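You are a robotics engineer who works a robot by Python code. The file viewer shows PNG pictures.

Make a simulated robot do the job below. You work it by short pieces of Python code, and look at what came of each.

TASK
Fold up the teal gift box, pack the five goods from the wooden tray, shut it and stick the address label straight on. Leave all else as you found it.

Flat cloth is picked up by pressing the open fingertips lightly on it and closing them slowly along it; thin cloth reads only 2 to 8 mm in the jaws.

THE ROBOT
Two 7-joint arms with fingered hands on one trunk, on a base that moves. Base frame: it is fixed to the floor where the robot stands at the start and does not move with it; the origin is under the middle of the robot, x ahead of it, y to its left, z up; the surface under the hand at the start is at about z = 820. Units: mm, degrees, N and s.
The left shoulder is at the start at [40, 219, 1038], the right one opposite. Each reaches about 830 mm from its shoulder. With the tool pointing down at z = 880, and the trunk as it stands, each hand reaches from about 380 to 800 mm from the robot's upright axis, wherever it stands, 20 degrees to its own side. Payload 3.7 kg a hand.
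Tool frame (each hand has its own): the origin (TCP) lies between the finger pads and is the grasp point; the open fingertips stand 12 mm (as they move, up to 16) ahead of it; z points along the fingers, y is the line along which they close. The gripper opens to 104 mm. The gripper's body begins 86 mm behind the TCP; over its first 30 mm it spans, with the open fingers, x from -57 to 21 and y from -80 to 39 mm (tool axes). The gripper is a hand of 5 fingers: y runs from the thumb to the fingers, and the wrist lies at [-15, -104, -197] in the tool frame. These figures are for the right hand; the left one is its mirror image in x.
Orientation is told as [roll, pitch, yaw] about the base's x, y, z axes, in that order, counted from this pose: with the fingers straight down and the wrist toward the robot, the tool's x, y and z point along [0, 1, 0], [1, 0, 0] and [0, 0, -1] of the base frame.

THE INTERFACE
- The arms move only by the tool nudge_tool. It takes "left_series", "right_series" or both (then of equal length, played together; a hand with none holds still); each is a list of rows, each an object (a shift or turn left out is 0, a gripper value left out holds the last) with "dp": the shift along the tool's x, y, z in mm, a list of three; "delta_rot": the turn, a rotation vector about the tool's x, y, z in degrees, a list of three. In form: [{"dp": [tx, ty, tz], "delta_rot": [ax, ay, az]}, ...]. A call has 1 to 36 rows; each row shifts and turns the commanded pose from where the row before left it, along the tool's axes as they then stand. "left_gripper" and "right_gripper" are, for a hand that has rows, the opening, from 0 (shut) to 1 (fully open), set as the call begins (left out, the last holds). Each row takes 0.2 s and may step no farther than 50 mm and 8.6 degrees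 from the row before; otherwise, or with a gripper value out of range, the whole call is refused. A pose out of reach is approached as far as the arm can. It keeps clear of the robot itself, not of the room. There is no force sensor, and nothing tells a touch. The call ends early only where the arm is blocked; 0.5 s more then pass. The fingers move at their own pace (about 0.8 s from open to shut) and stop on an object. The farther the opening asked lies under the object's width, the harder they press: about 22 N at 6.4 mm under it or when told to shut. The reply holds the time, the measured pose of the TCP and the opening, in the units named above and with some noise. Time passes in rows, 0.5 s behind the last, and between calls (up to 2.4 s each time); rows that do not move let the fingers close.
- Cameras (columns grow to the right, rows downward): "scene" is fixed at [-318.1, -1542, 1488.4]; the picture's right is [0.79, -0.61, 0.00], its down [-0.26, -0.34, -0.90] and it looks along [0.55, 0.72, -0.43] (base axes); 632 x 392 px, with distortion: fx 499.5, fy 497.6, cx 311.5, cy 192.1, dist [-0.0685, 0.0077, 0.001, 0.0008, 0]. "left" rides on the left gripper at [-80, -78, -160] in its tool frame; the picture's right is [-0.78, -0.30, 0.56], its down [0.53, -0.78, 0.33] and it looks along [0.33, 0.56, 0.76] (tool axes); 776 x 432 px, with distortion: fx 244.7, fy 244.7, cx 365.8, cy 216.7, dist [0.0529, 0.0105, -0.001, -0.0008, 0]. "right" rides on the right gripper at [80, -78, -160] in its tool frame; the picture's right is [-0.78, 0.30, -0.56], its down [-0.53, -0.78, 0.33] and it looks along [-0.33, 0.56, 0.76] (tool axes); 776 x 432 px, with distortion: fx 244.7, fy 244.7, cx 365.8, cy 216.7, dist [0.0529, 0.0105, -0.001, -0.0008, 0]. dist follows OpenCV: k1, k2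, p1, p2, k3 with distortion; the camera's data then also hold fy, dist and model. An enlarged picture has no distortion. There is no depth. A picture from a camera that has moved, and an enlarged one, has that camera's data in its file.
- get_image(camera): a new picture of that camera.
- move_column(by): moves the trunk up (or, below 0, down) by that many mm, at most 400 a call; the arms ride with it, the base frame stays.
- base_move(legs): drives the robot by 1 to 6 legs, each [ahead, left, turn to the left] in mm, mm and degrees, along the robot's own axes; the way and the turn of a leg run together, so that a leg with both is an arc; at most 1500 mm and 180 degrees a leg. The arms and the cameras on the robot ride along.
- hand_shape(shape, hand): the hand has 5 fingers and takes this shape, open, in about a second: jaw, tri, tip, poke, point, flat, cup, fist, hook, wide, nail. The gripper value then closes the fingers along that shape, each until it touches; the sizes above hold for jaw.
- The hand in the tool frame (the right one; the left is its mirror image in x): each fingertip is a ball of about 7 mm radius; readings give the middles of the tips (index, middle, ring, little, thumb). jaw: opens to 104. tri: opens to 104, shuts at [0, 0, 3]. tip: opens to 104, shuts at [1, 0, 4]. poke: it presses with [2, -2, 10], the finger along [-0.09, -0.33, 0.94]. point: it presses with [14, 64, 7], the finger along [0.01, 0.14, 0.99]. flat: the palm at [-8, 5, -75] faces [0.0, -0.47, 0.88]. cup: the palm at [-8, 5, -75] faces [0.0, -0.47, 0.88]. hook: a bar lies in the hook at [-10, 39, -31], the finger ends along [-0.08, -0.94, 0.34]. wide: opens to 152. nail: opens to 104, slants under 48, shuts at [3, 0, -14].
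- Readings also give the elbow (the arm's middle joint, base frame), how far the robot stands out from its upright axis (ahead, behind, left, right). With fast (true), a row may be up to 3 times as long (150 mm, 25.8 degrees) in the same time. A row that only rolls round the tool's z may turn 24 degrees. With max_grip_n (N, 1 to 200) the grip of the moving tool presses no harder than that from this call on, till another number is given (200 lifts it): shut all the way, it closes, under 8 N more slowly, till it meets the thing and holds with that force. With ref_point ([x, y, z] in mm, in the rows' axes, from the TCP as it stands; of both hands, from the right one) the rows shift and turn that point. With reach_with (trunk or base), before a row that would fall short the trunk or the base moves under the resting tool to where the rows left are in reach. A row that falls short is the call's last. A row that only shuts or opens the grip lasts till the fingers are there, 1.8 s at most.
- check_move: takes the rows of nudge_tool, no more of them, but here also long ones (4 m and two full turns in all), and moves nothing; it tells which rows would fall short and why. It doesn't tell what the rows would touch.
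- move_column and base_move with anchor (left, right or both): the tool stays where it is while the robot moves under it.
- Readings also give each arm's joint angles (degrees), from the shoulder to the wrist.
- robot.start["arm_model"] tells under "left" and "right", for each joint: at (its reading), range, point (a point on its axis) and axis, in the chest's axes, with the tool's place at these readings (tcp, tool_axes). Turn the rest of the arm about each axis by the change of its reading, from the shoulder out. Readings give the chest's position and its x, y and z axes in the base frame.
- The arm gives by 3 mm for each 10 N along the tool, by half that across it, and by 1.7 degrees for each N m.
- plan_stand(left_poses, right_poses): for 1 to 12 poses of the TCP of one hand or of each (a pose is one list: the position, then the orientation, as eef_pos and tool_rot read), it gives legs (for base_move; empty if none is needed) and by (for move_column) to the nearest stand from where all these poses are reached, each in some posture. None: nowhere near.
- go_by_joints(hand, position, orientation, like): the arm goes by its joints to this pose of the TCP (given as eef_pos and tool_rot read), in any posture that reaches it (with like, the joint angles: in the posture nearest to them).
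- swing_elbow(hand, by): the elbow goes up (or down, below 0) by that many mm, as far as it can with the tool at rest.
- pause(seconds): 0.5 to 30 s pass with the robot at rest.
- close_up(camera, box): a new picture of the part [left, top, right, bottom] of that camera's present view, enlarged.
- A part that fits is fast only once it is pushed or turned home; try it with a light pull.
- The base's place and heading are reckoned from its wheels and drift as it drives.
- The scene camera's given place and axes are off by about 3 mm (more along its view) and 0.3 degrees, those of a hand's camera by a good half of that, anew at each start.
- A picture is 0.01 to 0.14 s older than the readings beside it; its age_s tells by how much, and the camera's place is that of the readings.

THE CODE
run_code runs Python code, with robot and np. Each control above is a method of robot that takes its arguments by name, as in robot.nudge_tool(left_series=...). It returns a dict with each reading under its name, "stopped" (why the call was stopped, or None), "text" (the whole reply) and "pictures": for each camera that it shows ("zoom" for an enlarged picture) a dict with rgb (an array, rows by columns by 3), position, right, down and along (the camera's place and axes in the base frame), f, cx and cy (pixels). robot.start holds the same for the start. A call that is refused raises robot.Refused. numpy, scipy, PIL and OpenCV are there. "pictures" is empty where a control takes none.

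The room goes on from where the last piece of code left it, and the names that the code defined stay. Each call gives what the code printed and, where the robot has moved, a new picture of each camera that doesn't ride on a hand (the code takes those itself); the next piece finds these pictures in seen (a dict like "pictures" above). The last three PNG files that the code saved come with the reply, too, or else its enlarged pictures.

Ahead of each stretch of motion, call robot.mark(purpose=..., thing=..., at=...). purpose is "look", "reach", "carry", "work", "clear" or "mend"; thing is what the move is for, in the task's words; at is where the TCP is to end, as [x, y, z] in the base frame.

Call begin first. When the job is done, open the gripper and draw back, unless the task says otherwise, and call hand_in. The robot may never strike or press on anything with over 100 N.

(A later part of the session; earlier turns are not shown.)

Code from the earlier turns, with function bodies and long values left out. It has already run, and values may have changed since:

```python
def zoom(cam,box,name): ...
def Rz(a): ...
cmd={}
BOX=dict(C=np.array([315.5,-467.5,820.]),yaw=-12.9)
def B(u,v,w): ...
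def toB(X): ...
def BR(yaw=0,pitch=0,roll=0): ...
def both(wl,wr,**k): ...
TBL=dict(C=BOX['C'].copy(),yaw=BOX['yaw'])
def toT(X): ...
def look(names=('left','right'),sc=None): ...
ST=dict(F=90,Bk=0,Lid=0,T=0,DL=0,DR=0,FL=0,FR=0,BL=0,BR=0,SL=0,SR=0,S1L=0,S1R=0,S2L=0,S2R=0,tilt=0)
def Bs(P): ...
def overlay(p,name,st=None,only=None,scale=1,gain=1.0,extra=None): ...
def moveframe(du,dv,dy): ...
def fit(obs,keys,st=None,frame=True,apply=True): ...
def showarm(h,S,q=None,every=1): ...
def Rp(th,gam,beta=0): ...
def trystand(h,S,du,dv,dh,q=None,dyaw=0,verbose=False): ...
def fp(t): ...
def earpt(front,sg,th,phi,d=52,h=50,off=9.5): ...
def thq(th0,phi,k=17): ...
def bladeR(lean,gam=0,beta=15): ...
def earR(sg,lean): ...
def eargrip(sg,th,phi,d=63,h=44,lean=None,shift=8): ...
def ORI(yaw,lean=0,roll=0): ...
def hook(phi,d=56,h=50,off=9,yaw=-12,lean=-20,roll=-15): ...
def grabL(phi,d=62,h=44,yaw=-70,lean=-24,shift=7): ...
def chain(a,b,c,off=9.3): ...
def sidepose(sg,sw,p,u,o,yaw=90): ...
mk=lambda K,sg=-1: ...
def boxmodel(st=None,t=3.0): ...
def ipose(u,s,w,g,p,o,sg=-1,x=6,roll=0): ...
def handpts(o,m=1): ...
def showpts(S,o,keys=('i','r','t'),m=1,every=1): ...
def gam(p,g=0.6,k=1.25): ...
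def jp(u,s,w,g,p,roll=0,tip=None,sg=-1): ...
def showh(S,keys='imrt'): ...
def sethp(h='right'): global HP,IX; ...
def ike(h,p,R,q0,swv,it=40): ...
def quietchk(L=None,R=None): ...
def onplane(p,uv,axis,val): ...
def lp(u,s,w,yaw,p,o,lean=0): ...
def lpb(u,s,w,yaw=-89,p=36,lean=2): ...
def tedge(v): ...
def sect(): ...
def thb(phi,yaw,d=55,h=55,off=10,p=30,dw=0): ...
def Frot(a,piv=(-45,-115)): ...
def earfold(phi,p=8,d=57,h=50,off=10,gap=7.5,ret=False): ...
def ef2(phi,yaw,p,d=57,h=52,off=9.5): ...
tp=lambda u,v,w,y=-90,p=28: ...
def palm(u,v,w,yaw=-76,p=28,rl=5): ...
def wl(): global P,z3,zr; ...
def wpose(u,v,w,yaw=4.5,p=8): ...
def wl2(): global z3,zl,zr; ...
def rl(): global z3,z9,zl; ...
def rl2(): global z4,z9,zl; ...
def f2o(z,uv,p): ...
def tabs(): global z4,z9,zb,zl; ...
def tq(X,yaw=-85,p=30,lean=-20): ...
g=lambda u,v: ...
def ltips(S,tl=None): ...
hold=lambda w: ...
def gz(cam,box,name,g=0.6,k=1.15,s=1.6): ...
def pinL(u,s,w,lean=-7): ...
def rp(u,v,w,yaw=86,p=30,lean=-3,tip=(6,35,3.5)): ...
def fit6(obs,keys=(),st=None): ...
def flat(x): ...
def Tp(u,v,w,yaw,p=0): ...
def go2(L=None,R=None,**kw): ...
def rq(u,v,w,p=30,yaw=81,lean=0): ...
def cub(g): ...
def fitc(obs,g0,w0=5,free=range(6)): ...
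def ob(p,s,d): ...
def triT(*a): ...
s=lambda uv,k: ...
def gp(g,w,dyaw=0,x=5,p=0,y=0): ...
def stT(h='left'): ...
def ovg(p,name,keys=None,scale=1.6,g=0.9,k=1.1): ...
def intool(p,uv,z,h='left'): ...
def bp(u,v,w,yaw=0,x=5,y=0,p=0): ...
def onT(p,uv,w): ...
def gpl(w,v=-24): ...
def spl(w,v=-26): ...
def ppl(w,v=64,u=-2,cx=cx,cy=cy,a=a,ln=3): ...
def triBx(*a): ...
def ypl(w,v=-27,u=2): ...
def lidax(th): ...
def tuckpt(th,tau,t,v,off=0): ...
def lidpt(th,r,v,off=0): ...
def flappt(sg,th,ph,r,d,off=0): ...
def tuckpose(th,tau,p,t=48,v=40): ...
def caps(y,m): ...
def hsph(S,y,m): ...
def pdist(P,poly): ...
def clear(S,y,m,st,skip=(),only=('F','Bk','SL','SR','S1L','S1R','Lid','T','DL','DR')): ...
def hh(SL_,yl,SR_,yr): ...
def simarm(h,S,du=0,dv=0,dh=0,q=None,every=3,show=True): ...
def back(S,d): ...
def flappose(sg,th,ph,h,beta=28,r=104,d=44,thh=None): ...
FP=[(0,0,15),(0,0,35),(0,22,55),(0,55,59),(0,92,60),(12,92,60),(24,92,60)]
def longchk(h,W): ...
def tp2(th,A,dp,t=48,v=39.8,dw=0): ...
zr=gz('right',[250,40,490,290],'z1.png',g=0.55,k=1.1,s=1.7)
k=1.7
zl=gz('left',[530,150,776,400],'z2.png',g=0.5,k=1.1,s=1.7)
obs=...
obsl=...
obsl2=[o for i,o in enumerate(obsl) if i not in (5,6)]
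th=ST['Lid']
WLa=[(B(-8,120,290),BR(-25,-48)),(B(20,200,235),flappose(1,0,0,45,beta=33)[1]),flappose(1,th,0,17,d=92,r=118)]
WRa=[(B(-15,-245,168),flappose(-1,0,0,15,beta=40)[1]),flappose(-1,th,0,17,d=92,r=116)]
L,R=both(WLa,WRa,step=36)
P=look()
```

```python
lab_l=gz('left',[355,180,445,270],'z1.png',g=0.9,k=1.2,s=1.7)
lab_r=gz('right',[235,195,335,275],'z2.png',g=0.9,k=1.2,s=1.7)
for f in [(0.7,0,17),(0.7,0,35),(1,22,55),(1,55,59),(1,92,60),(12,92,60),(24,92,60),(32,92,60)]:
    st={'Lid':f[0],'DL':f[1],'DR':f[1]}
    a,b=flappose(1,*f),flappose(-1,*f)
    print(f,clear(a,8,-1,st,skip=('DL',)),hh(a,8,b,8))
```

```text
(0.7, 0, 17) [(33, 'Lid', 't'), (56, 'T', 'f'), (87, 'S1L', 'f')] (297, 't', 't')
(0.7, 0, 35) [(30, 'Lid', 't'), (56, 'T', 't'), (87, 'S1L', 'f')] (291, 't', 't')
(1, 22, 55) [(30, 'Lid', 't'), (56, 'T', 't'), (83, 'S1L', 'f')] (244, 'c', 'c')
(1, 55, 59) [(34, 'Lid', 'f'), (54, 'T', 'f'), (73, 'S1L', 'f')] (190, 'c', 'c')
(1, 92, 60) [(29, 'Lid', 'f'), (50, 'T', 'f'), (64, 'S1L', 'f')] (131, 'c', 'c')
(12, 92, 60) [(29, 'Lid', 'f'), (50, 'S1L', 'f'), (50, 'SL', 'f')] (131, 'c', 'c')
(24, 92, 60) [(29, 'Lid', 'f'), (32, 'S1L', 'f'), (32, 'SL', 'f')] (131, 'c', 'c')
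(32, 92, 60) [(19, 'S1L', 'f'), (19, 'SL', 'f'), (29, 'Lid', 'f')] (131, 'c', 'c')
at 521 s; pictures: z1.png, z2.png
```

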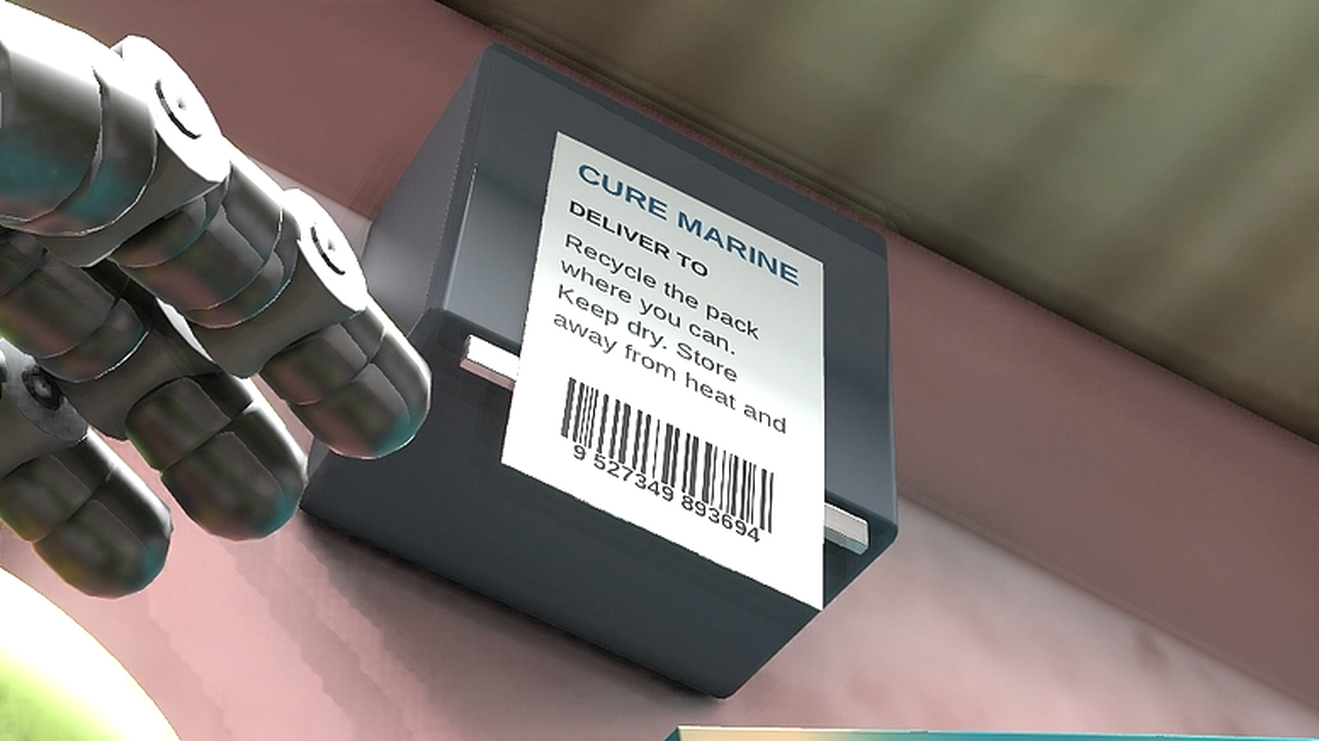

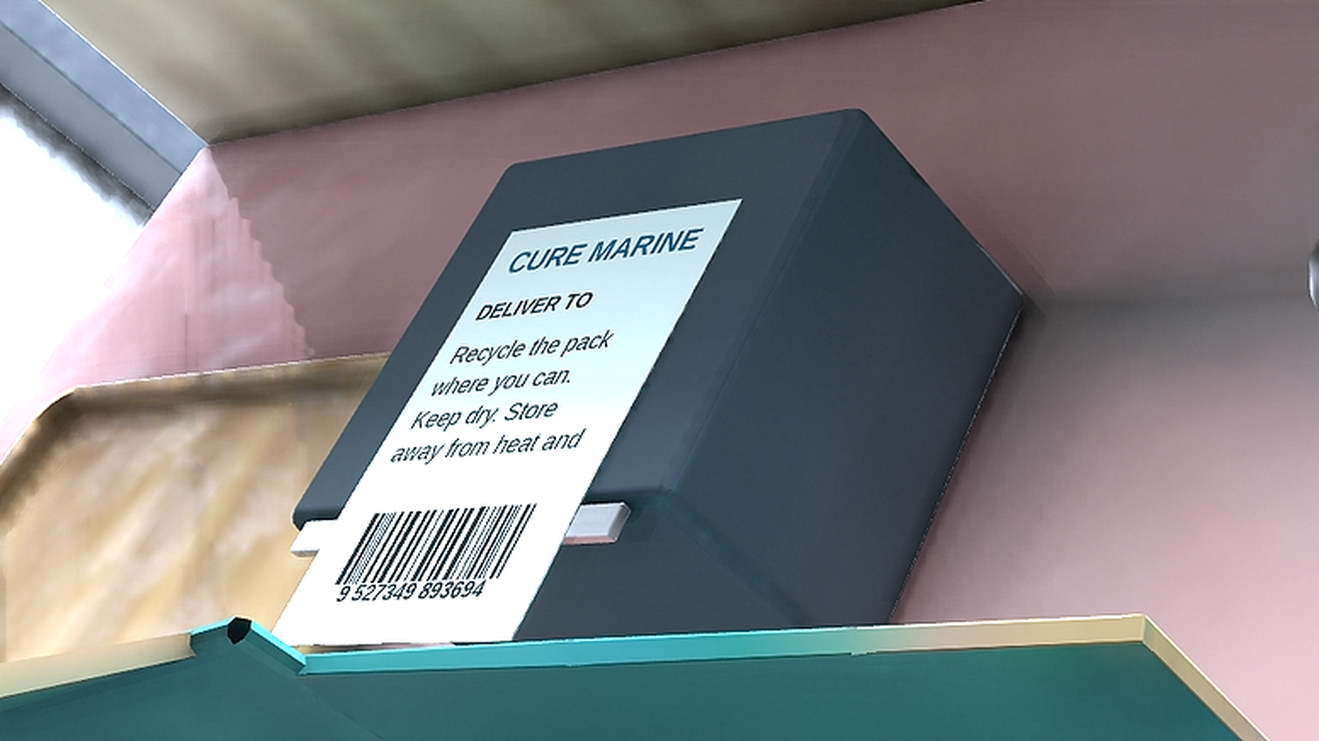

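```python
k=1.7
prs={'farL':((557,131),(512,232)),'farR':((823,262),(742,199)),'nearR':((822,611),(512,641)),'barR':((868,520),(627,503)),'barL':((461,358),(292,546))}
LAB={}
for n,(a,b) in prs.items():
    X,e=triT((lab_l,s(a,k)),(lab_r,s(b,k))); LAB[n]=X; print(n,X.round(1),e)
for w in (78,80,82,84): print(w,[onT(lab_l,s(uv,k),w).round(1).tolist() for uv in [(557,131),(823,262),(822,611),(501,462)]])
zl=gz('left',[355,245,555,385],'z1.png',g=0.5,k=1.1,s=1.7); zr=gz('right',[185,245,385,385],'z2.png',g=0.5,k=1.1,s=1.7)
overlay(zl,'z3.png',scale=1.7,gain=2.5)
```

```text
farL [418.8 338.9  74.9] [1.5, 1.5]
farR [418.6 263.   75.2] [1.4, 1.4]
nearR [305.  263.2  74.1] [1.6, 1.6]
barR [337.2 251.2  74.1] [1.2, 1.2]
barL [330.4 351.7  73.4] [2.0, 2.0]
78 [[411.7, 340.4, 78.0], [412.0, 265.4, 78.0], [298.6, 266.3, 78.0], [299.0, 341.1, 78.0]]
80 [[408.8, 341.2, 80.0], [409.1, 266.8, 80.0], [296.5, 267.7, 80.0], [296.9, 341.9, 80.0]]
82 [[405.9, 342.0, 82.0], [406.1, 268.1, 82.0], [294.4, 269.0, 82.0], [294.8, 342.7, 82.0]]
84 [[402.9, 342.8, 84.0], [403.2, 269.5, 84.0], [292.3, 270.4, 84.0], [292.7, 343.5, 84.0]]
at 521 s; pictures: z1.png, z2.png, z3.png
```

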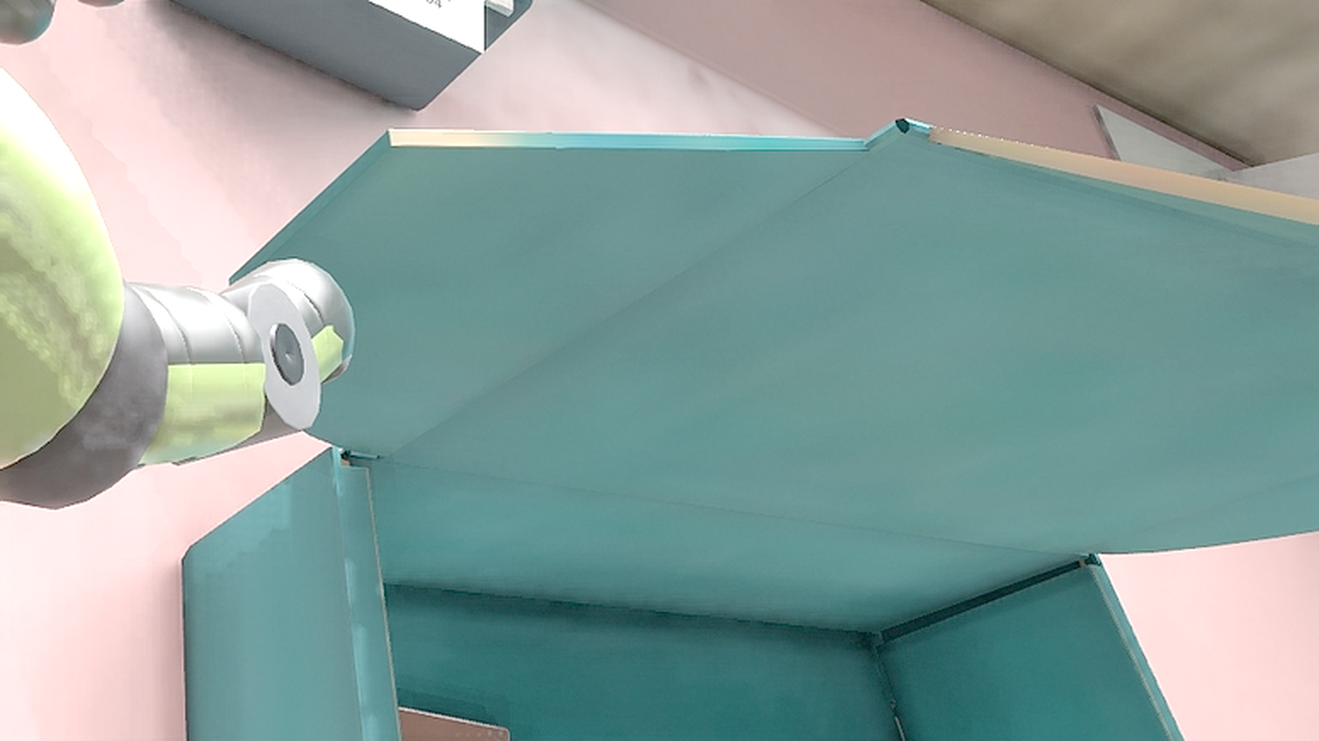

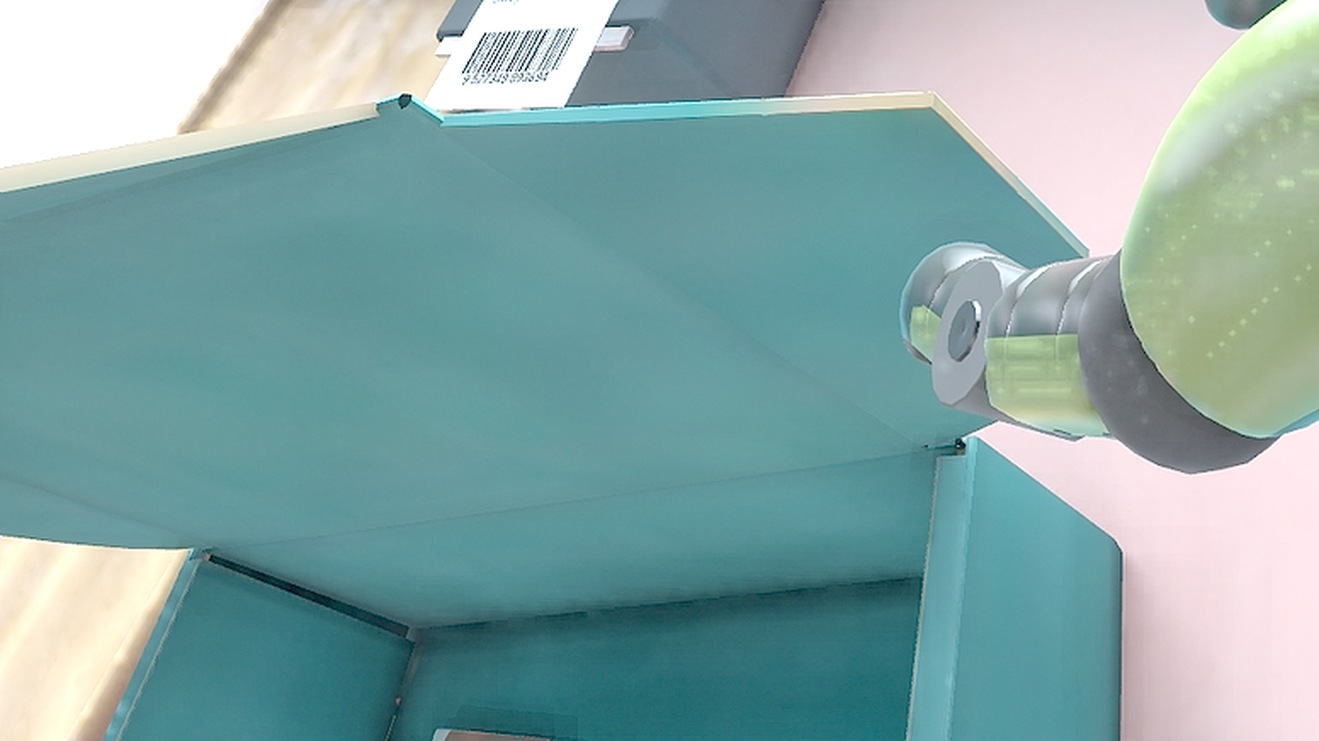

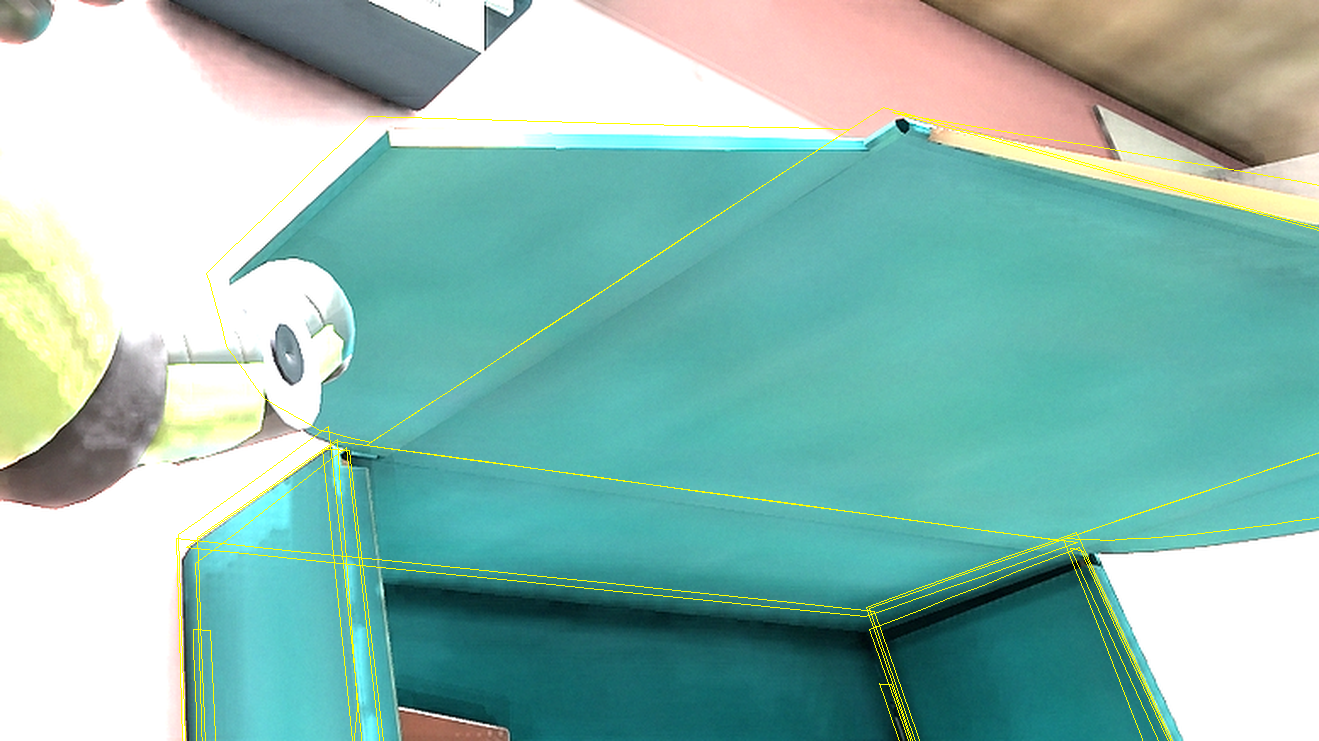

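```python
oL=[(zl,s((392,146),k),'DL',5),(zl,s((866,151),k),'DL',6),(zl,s((232,284),k),'DL',4),(zl,s((380,458),k),'DL',0),(zl,s((933,141),k),'T',7),(zl,s((1078,553),k),'DR',0)]
oR=[(zr,s((931,107),k),'DR',5),(zr,s((442,126),k),'DR',6),(zr,s((1083,257),k),'DR',4),(zr,s((925,446),k),'DR',0),(zr,s((377,116),k),'T',0),(zr,s((213,547),k),'DL',0)]
fit(oL,['Lid'],apply=False); fit(oR,['Lid'],apply=False); fit(oL+oR,['Lid'],apply=False)
fit6(oL,['Lid']); fit6(oR,['Lid'])
print(triBx((zl,s((1078,553),k)),(zr,s((925,446),k))),triBx((zl,s((380,458),k)),(zr,s((213,547),k))))
```

```text
frame [-2.9 -3.3 -0.3] {'Lid': np.float64(1.3)} res mm [ 0.  -0.9  1.5  0.8 -1.1  1.2  1.2 -0.7 -2.  -0.3  0.4 -0.1]
frame [ 1.2 -1.8  0.5] {'Lid': np.float64(1.3)} res mm [-0.3  0.4 -0.4  0.5  0.9  1.6 -1.7 -1.6  2.8 -0.5 -0.9  0.1]
frame [-1.1 -3.8  0.6] {'Lid': np.float64(0.9)} res mm [-0.4 -0.7  0.8 -0.1 -1.6  1.6  0.7 -0.9 -2.8 -1.2 -1.7 -3.9  1.2  1.4  0.5  1.4  2.6  3.  -0.2  0.5  3.6  0.3 -0.7  2.5]
6dof [-1.8 -2.5 -1.3  0.2 -0.9 -0.2  0.3] res [ 0.3 -1.   1.8  0.7 -1.1  1.1  1.  -0.6 -1.7 -0.3 -0.2  0.1]
6dof [ 0.6 -4.6  0.9 -0.5 -0.3  0.4  1. ] res [-0.6 -0.1 -1.6  0.2  1.3  1.4 -0.8 -1.3  1.5 -0.8  0.2  0.5]
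(array([  75.8, -118.7,   84.6]), [1.9, 1.9]) (array([ 76.1, 112.2,  84.1]), [1.5, 1.5])
at 521 s; pictures: none, as the robot has not moved
```

```python
moveframe(-1,-3.3,0.3); ST['Lid']=th=1.1
a,b=flappose(1,th,0,17),flappose(-1,th,0,17)
L,R=both([a],[b],step=20)
go2(L,R,max_grip_n=16)
robot.mark(purpose='work',thing='dust flaps of the lid',at=[float(x) for x in flappose(1,th,92,60)[0]])
go2([cmd['left']],[cmd['right']],lg=0,rg=0,max_grip_n=16)
P=look()
overlay(P['left'],'ol.png',scale=1.7,gain=1.6); overlay(P['right'],'or.png',scale=1.7,gain=1.6)
```

```text
left B [ 75.3 163.7 188.9] err [-0.8  1.8  0.8] rpy [-62.5  -0.7  17.1] aerr 0.4 w 49.6 q [ 39.  51. -47. 107.  23. -37. 114.]
   index [108.3 166.9 192.9] mid [105.6 174.9 177.2] thumb [ 44.5 151.6 188. ] | tool [-6.3, 32.5, 4.2] [-0.7, -33.0, 2.4]
right B [  75.2 -161.2  188.3] err [-0.8  0.8  0.2] rpy [ 61.9  -1.  -16.8] aerr 0.5 w 50.2 q [ 71.  40. -80.  63. 136. -27.   8.]
   index [ 107.7 -165.   191.9] mid [ 105.1 -171.3  177.5] thumb [  45.4 -148.1  186.1] | tool [5.4, 32.2, 3.6] [0.4, -32.4, 4.2]
left B [ 75.4 163.4 188.6] err [-0.7  1.5  0.5] rpy [-62.6  -0.8  17. ] aerr 0.4 w 0.0 q [ 39.  51. -47. 107.  23. -37. 114.]
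   index [ 80.4 159.6 192.9] mid [ 78.8 166.  175.8] thumb [ 66.3 158.8 187.4] | tool [-6.1, 3.7, 2.6] [0.1, -10.1, 2.0]
right B [  74.8 -161.2  188.3] err [-1.2  0.7  0.2] rpy [ 61.8  -1.3 -16.8] aerr 0.6 w 0.9 q [ 71.  40. -80.  63. 136. -27.   7.]
   index [  80.4 -156.   193.5] mid [  79.6 -163.7  177.8] thumb [  67.  -155.8  186.7] | tool [7.6, 4.0, 3.4] [0.1, -9.1, 3.2]
at 525 s; pictures: scene, right.png, ol.png, or.png
```

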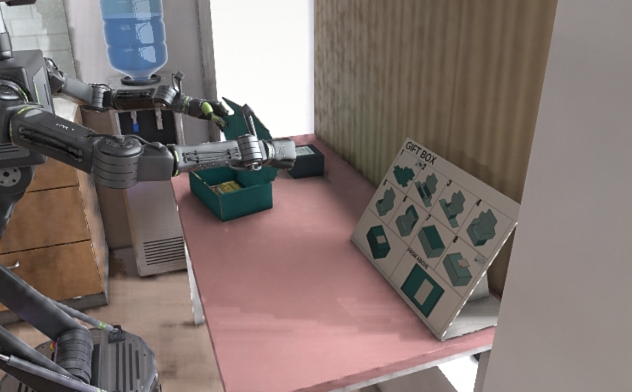

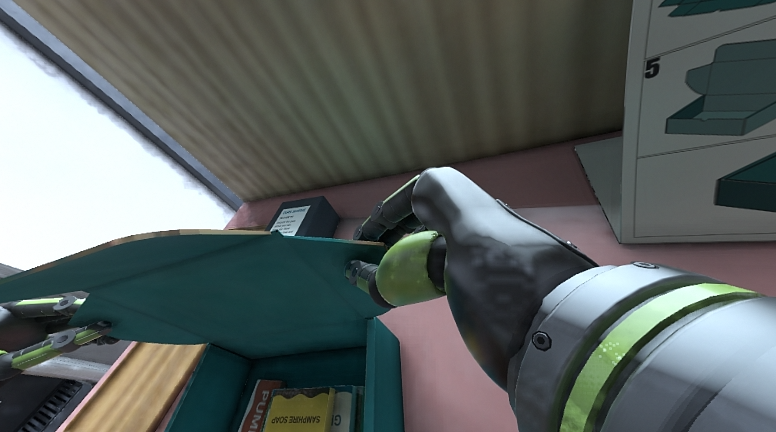

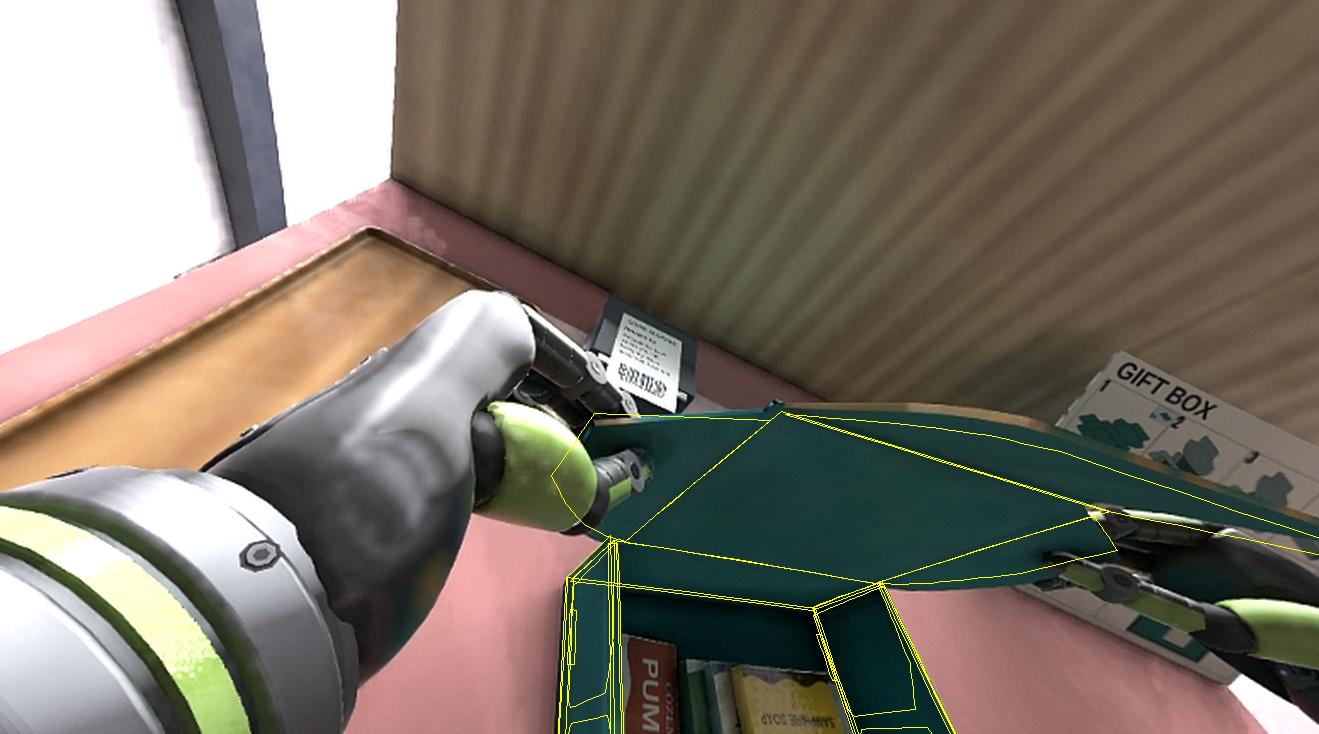

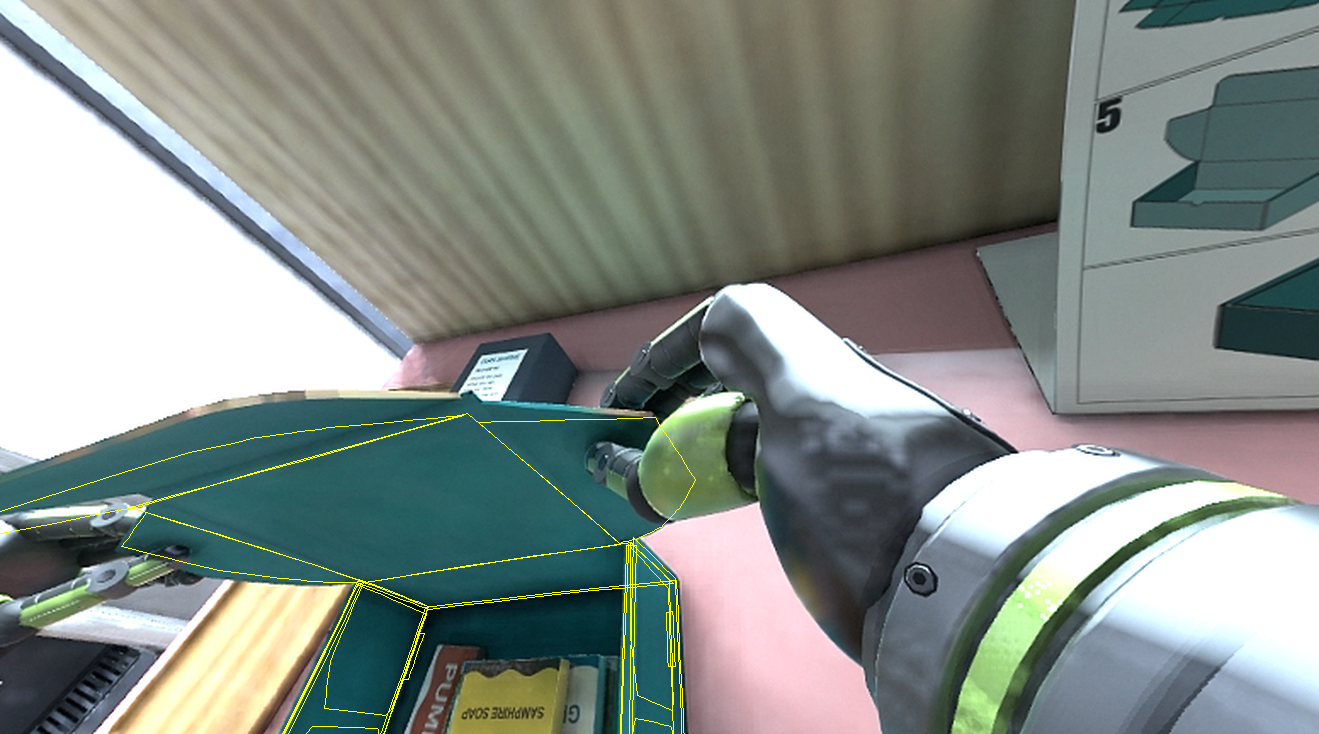

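```python
def fp(sg,th,ph,h,dw=0,du=0,**k):
    S=flappose(sg,th,ph,h,**k); return (S[0]+np.array([0,0,dw])+Rz(BOX['yaw'])@np.array([du,0,0.]),S[1])
F1=[(1.1,10,32,-1),(1.1,28,48,-2),(1.1,45,55,-2),(1.1,62,58,-2)]
L,R=both([fp(1,*f) for f in F1],[fp(-1,*f) for f in F1],step=7,dstep=5.5)
print(len(L),quietchk(L,R))
go2(L,R,max_grip_n=16)
P=look()
st={'Lid':1.1,'DL':62,'DR':62}
overlay(P['left'],'ol.png',st=st,scale=1.7,gain=1.6); overlay(P['right'],'or.png',st=st,scale=1.7,gain=1.6)
```

```text
10 every row is in reach
left B [ 33.2 140.6 187. ] err [-2.3  3.3  1.7] rpy [-63.1  -0.5  58.2] aerr 0.3 w 0.1 q [ 33.  22. -48. 115. -25. -94. 136.]
   index [ 38.3 140.2 190.5] mid [ 34.1 145.6 176.3] thumb [ 30.5 132.1 186.8] | tool [-5.2, 2.3, 2.5] [-0.9, -8.7, 2.0]
right B [  34.3 -139.5  188. ] err [-1.2 -2.2  2.7] rpy [ 63.1  -1.2 -58.5] aerr 0.8 w 0.0 q [ 33.  27. -34. 104.   2. -56. 112.]
   index [  40.3 -140.7  191.6] mid [  35.4 -143.7  177. ] thumb [  31.9 -131.4  186.9] | tool [5.2, 4.2, 2.4] [0.2, -8.2, 2.4]
at 528 s; pictures: scene, right.png, ol.png, or.png
```

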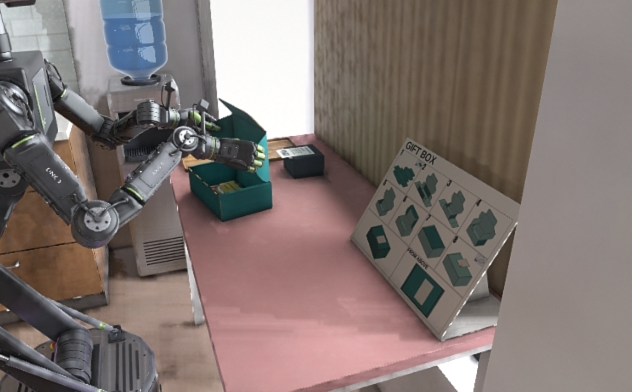

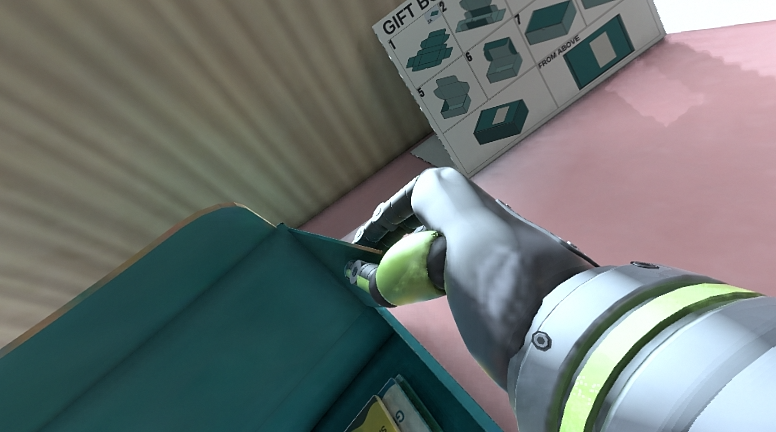

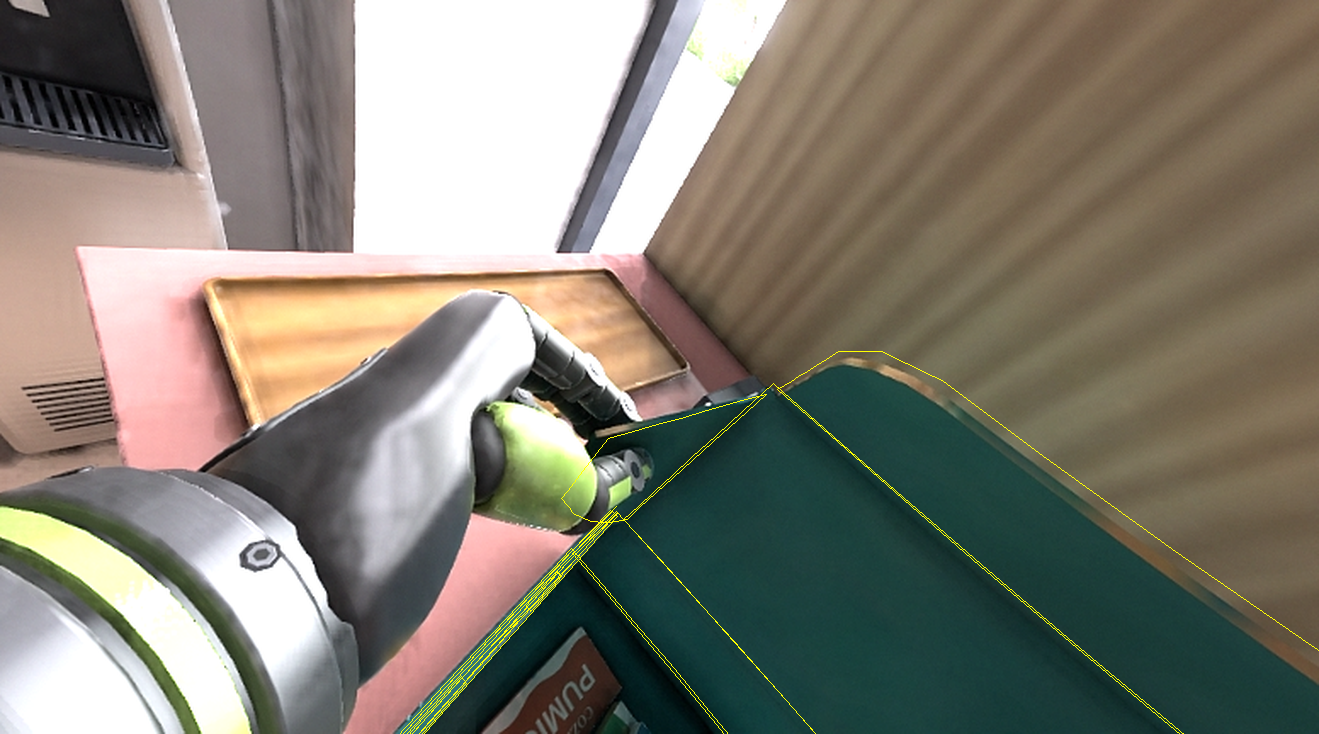

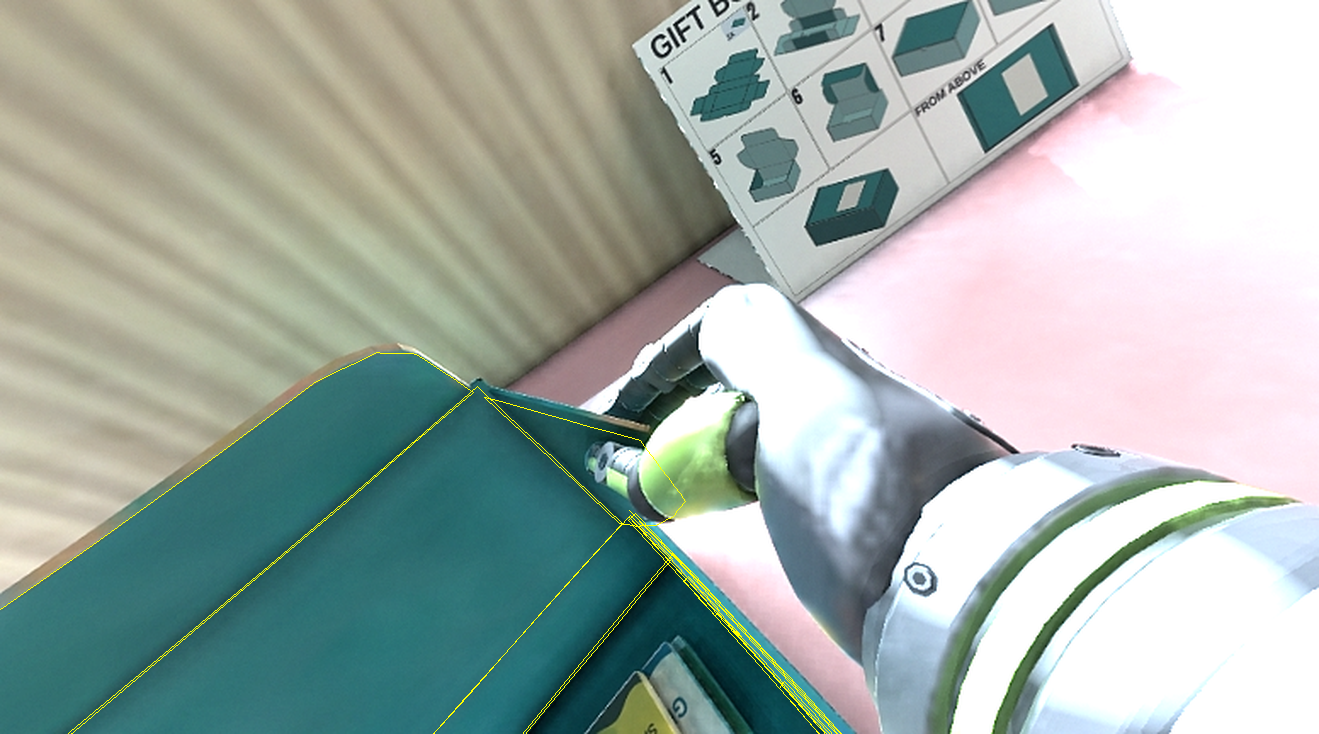

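```python
card_r=gz('right',[545,0,655,100],'z3.png',g=0.9,k=1.2,s=1.7)
F2=[(1.1,80,61,-2),(1.1,99,64,-2)]
L,R=both([fp(1,*f) for f in F2],[fp(-1,*f) for f in F2],step=6,dstep=5.5)
print(len(L),quietchk(L,R))
go2(L,R,max_grip_n=16)
P={c:robot.get_image(camera=c)['pictures'][c] for c in ('left','right')}
st={'Lid':1.1,'DL':90,'DR':90}
zl=zoom('left',[250,180,550,400],'z1.png'); overlay(zl,'z1.png',st=st,scale=1.7,gain=2.6)
zr=zoom('right',[200,180,500,400],'z2.png'); overlay(zr,'z2.png',st=st,scale=1.7,gain=1.8)
```

```text
5 every row is in reach
left B [ 28.9 116.  187.2] err [-1.9  6.5  2. ] rpy [-63.3  -0.9  65.5] aerr 1.6 w 1.5 q [  35.   14.  -51.  109.  -33. -101.  137.]
   index [ 37.2 118.7 191.7] mid [ 29.2 121.  176.5] thumb [ 28.  107.  188.5] | tool [-6.8, 6.0, 3.8] [-2.6, -8.5, 2.0]
right B [  28.  -117.8  187.9] err [-2.7 -8.4  2.7] rpy [ 63.2  -1.2 -65.7] aerr 1.8 w 1.1 q [ 31.  20. -35. 106. -11. -66. 117.]
   index [  35.4 -122.1  192.7] mid [  28.3 -122.9  175.5] thumb [  27.9 -110.5  187.3] | tool [6.4, 7.0, 2.4] [0.9, -6.8, 2.8]
at 530 s; pictures: scene, z3.png, z1.png, z2.png
```

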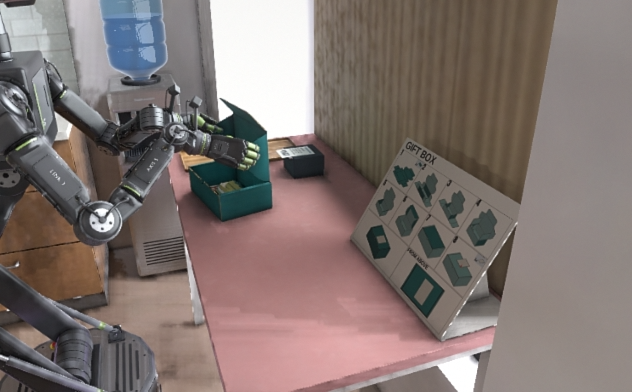

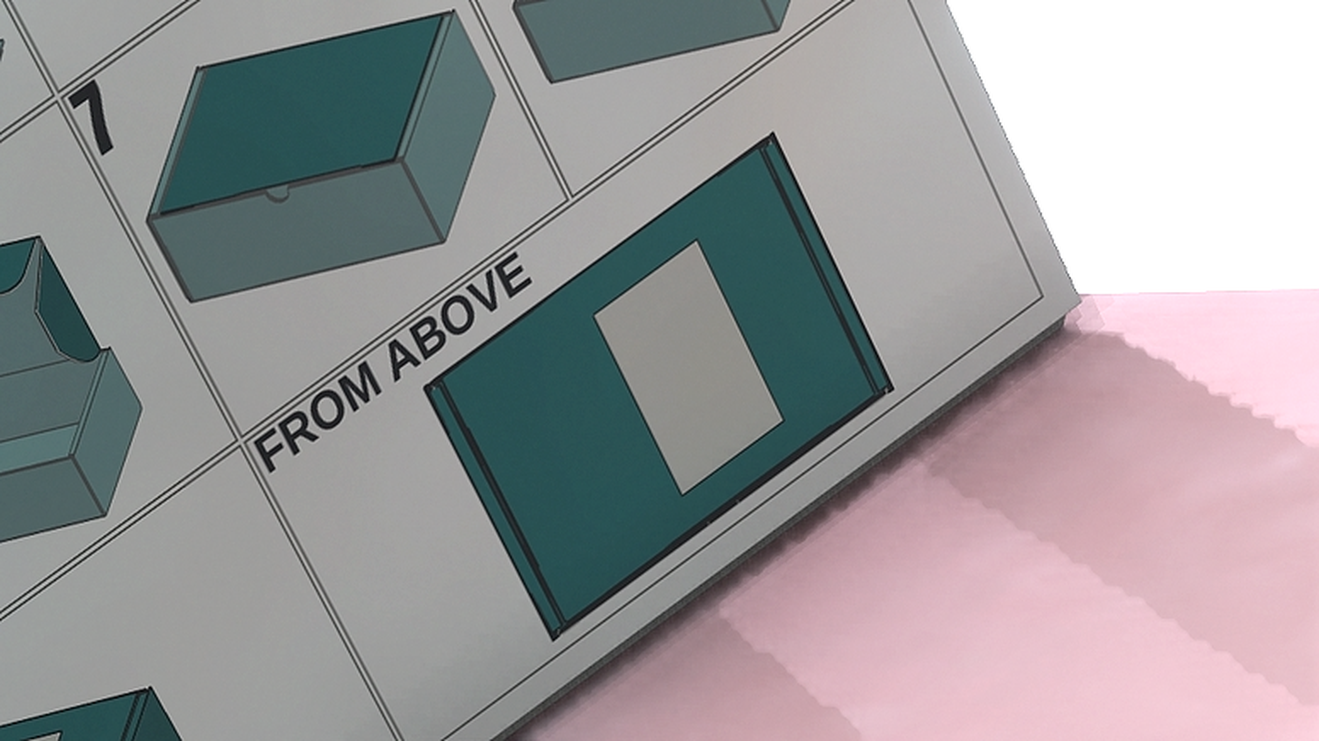

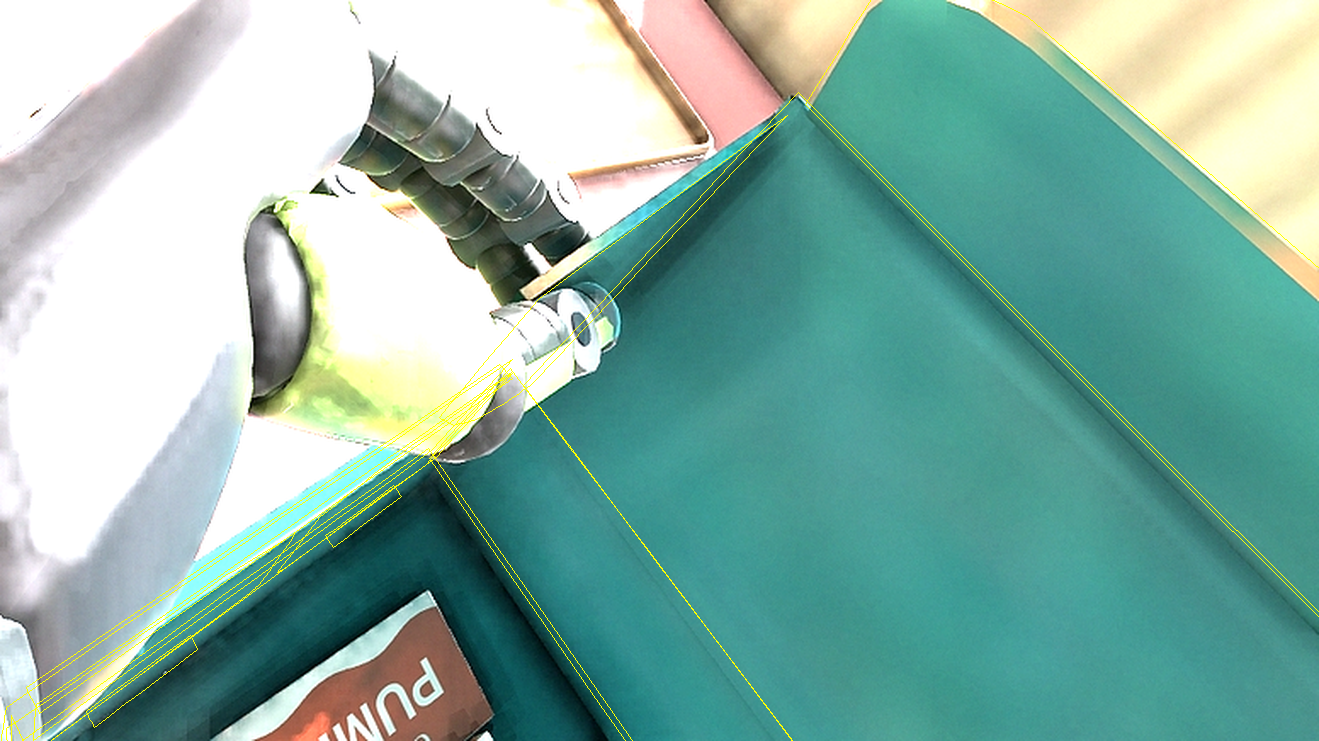

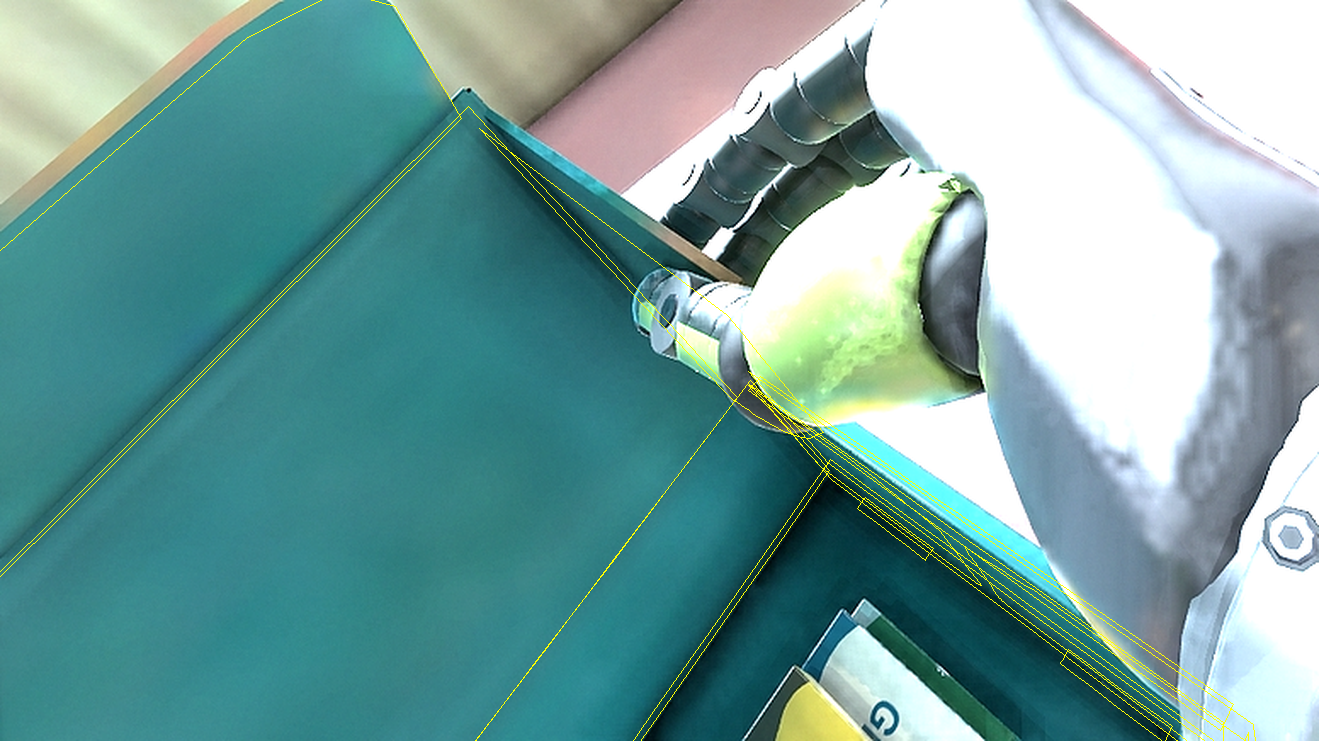

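```python
def fq(sg,th,ph,h=64,r=101.5): return flappose(sg,th,ph,h,r=r)
L,R=both([fq(1,3,101),fq(1,14,101)],[fq(-1,3,105),fq(-1,14,105)],step=6,dstep=3)
print(len(L),quietchk(L,R))
robot.mark(purpose='work',thing='lid of the teal gift box',at=[float(x) for x in fq(1,28,101)[0]])
go2(L,R,max_grip_n=16)
st={'Lid':14,'DL':92,'DR':92}
zl=zoom('left',[250,180,550,432],'z1.png'); overlay(zl,'z1.png',st=st,scale=1.7,gain=2.6)
zr=zoom('right',[200,180,500,432],'z2.png'); overlay(zr,'z2.png',st=st,scale=1.7,gain=1.8)
zs=gz('scene',[185,80,305,230],'z3.png',g=0.6,k=1.1,s=1.8)
```

```text
5 every row is in reach
left B [  6.6 115.6 172.3] err [-2.8  7.7  0.8] rpy [-74.9  -6.1  66.6] aerr 1.9 w 1.9 q [ 30.  16. -58. 108. -49. -96. 148.]
   index [ 14.1 119.6 178.4] mid [  9.8 120.4 162.1] thumb [  5.6 106.6 173.4] | tool [-6.6, 7.2, 3.7] [-2.6, -8.5, 2.0]
right B [   8.  -114.8  173.8] err [-2.1 -9.8  2.2] rpy [ 74.7  -6.5 -66.8] aerr 2.1 w 1.2 q [ 20.  19. -34. 107. -30. -50. 128.]
   index [  16.4 -120.2  180.2] mid [  12.2 -122.   163.1] thumb [   9.5 -107.6  173.8] | tool [6.7, 8.9, 4.0] [1.8, -6.0, 3.8]
at 531 s; pictures: scene, z1.png, z2.png, z3.png
```

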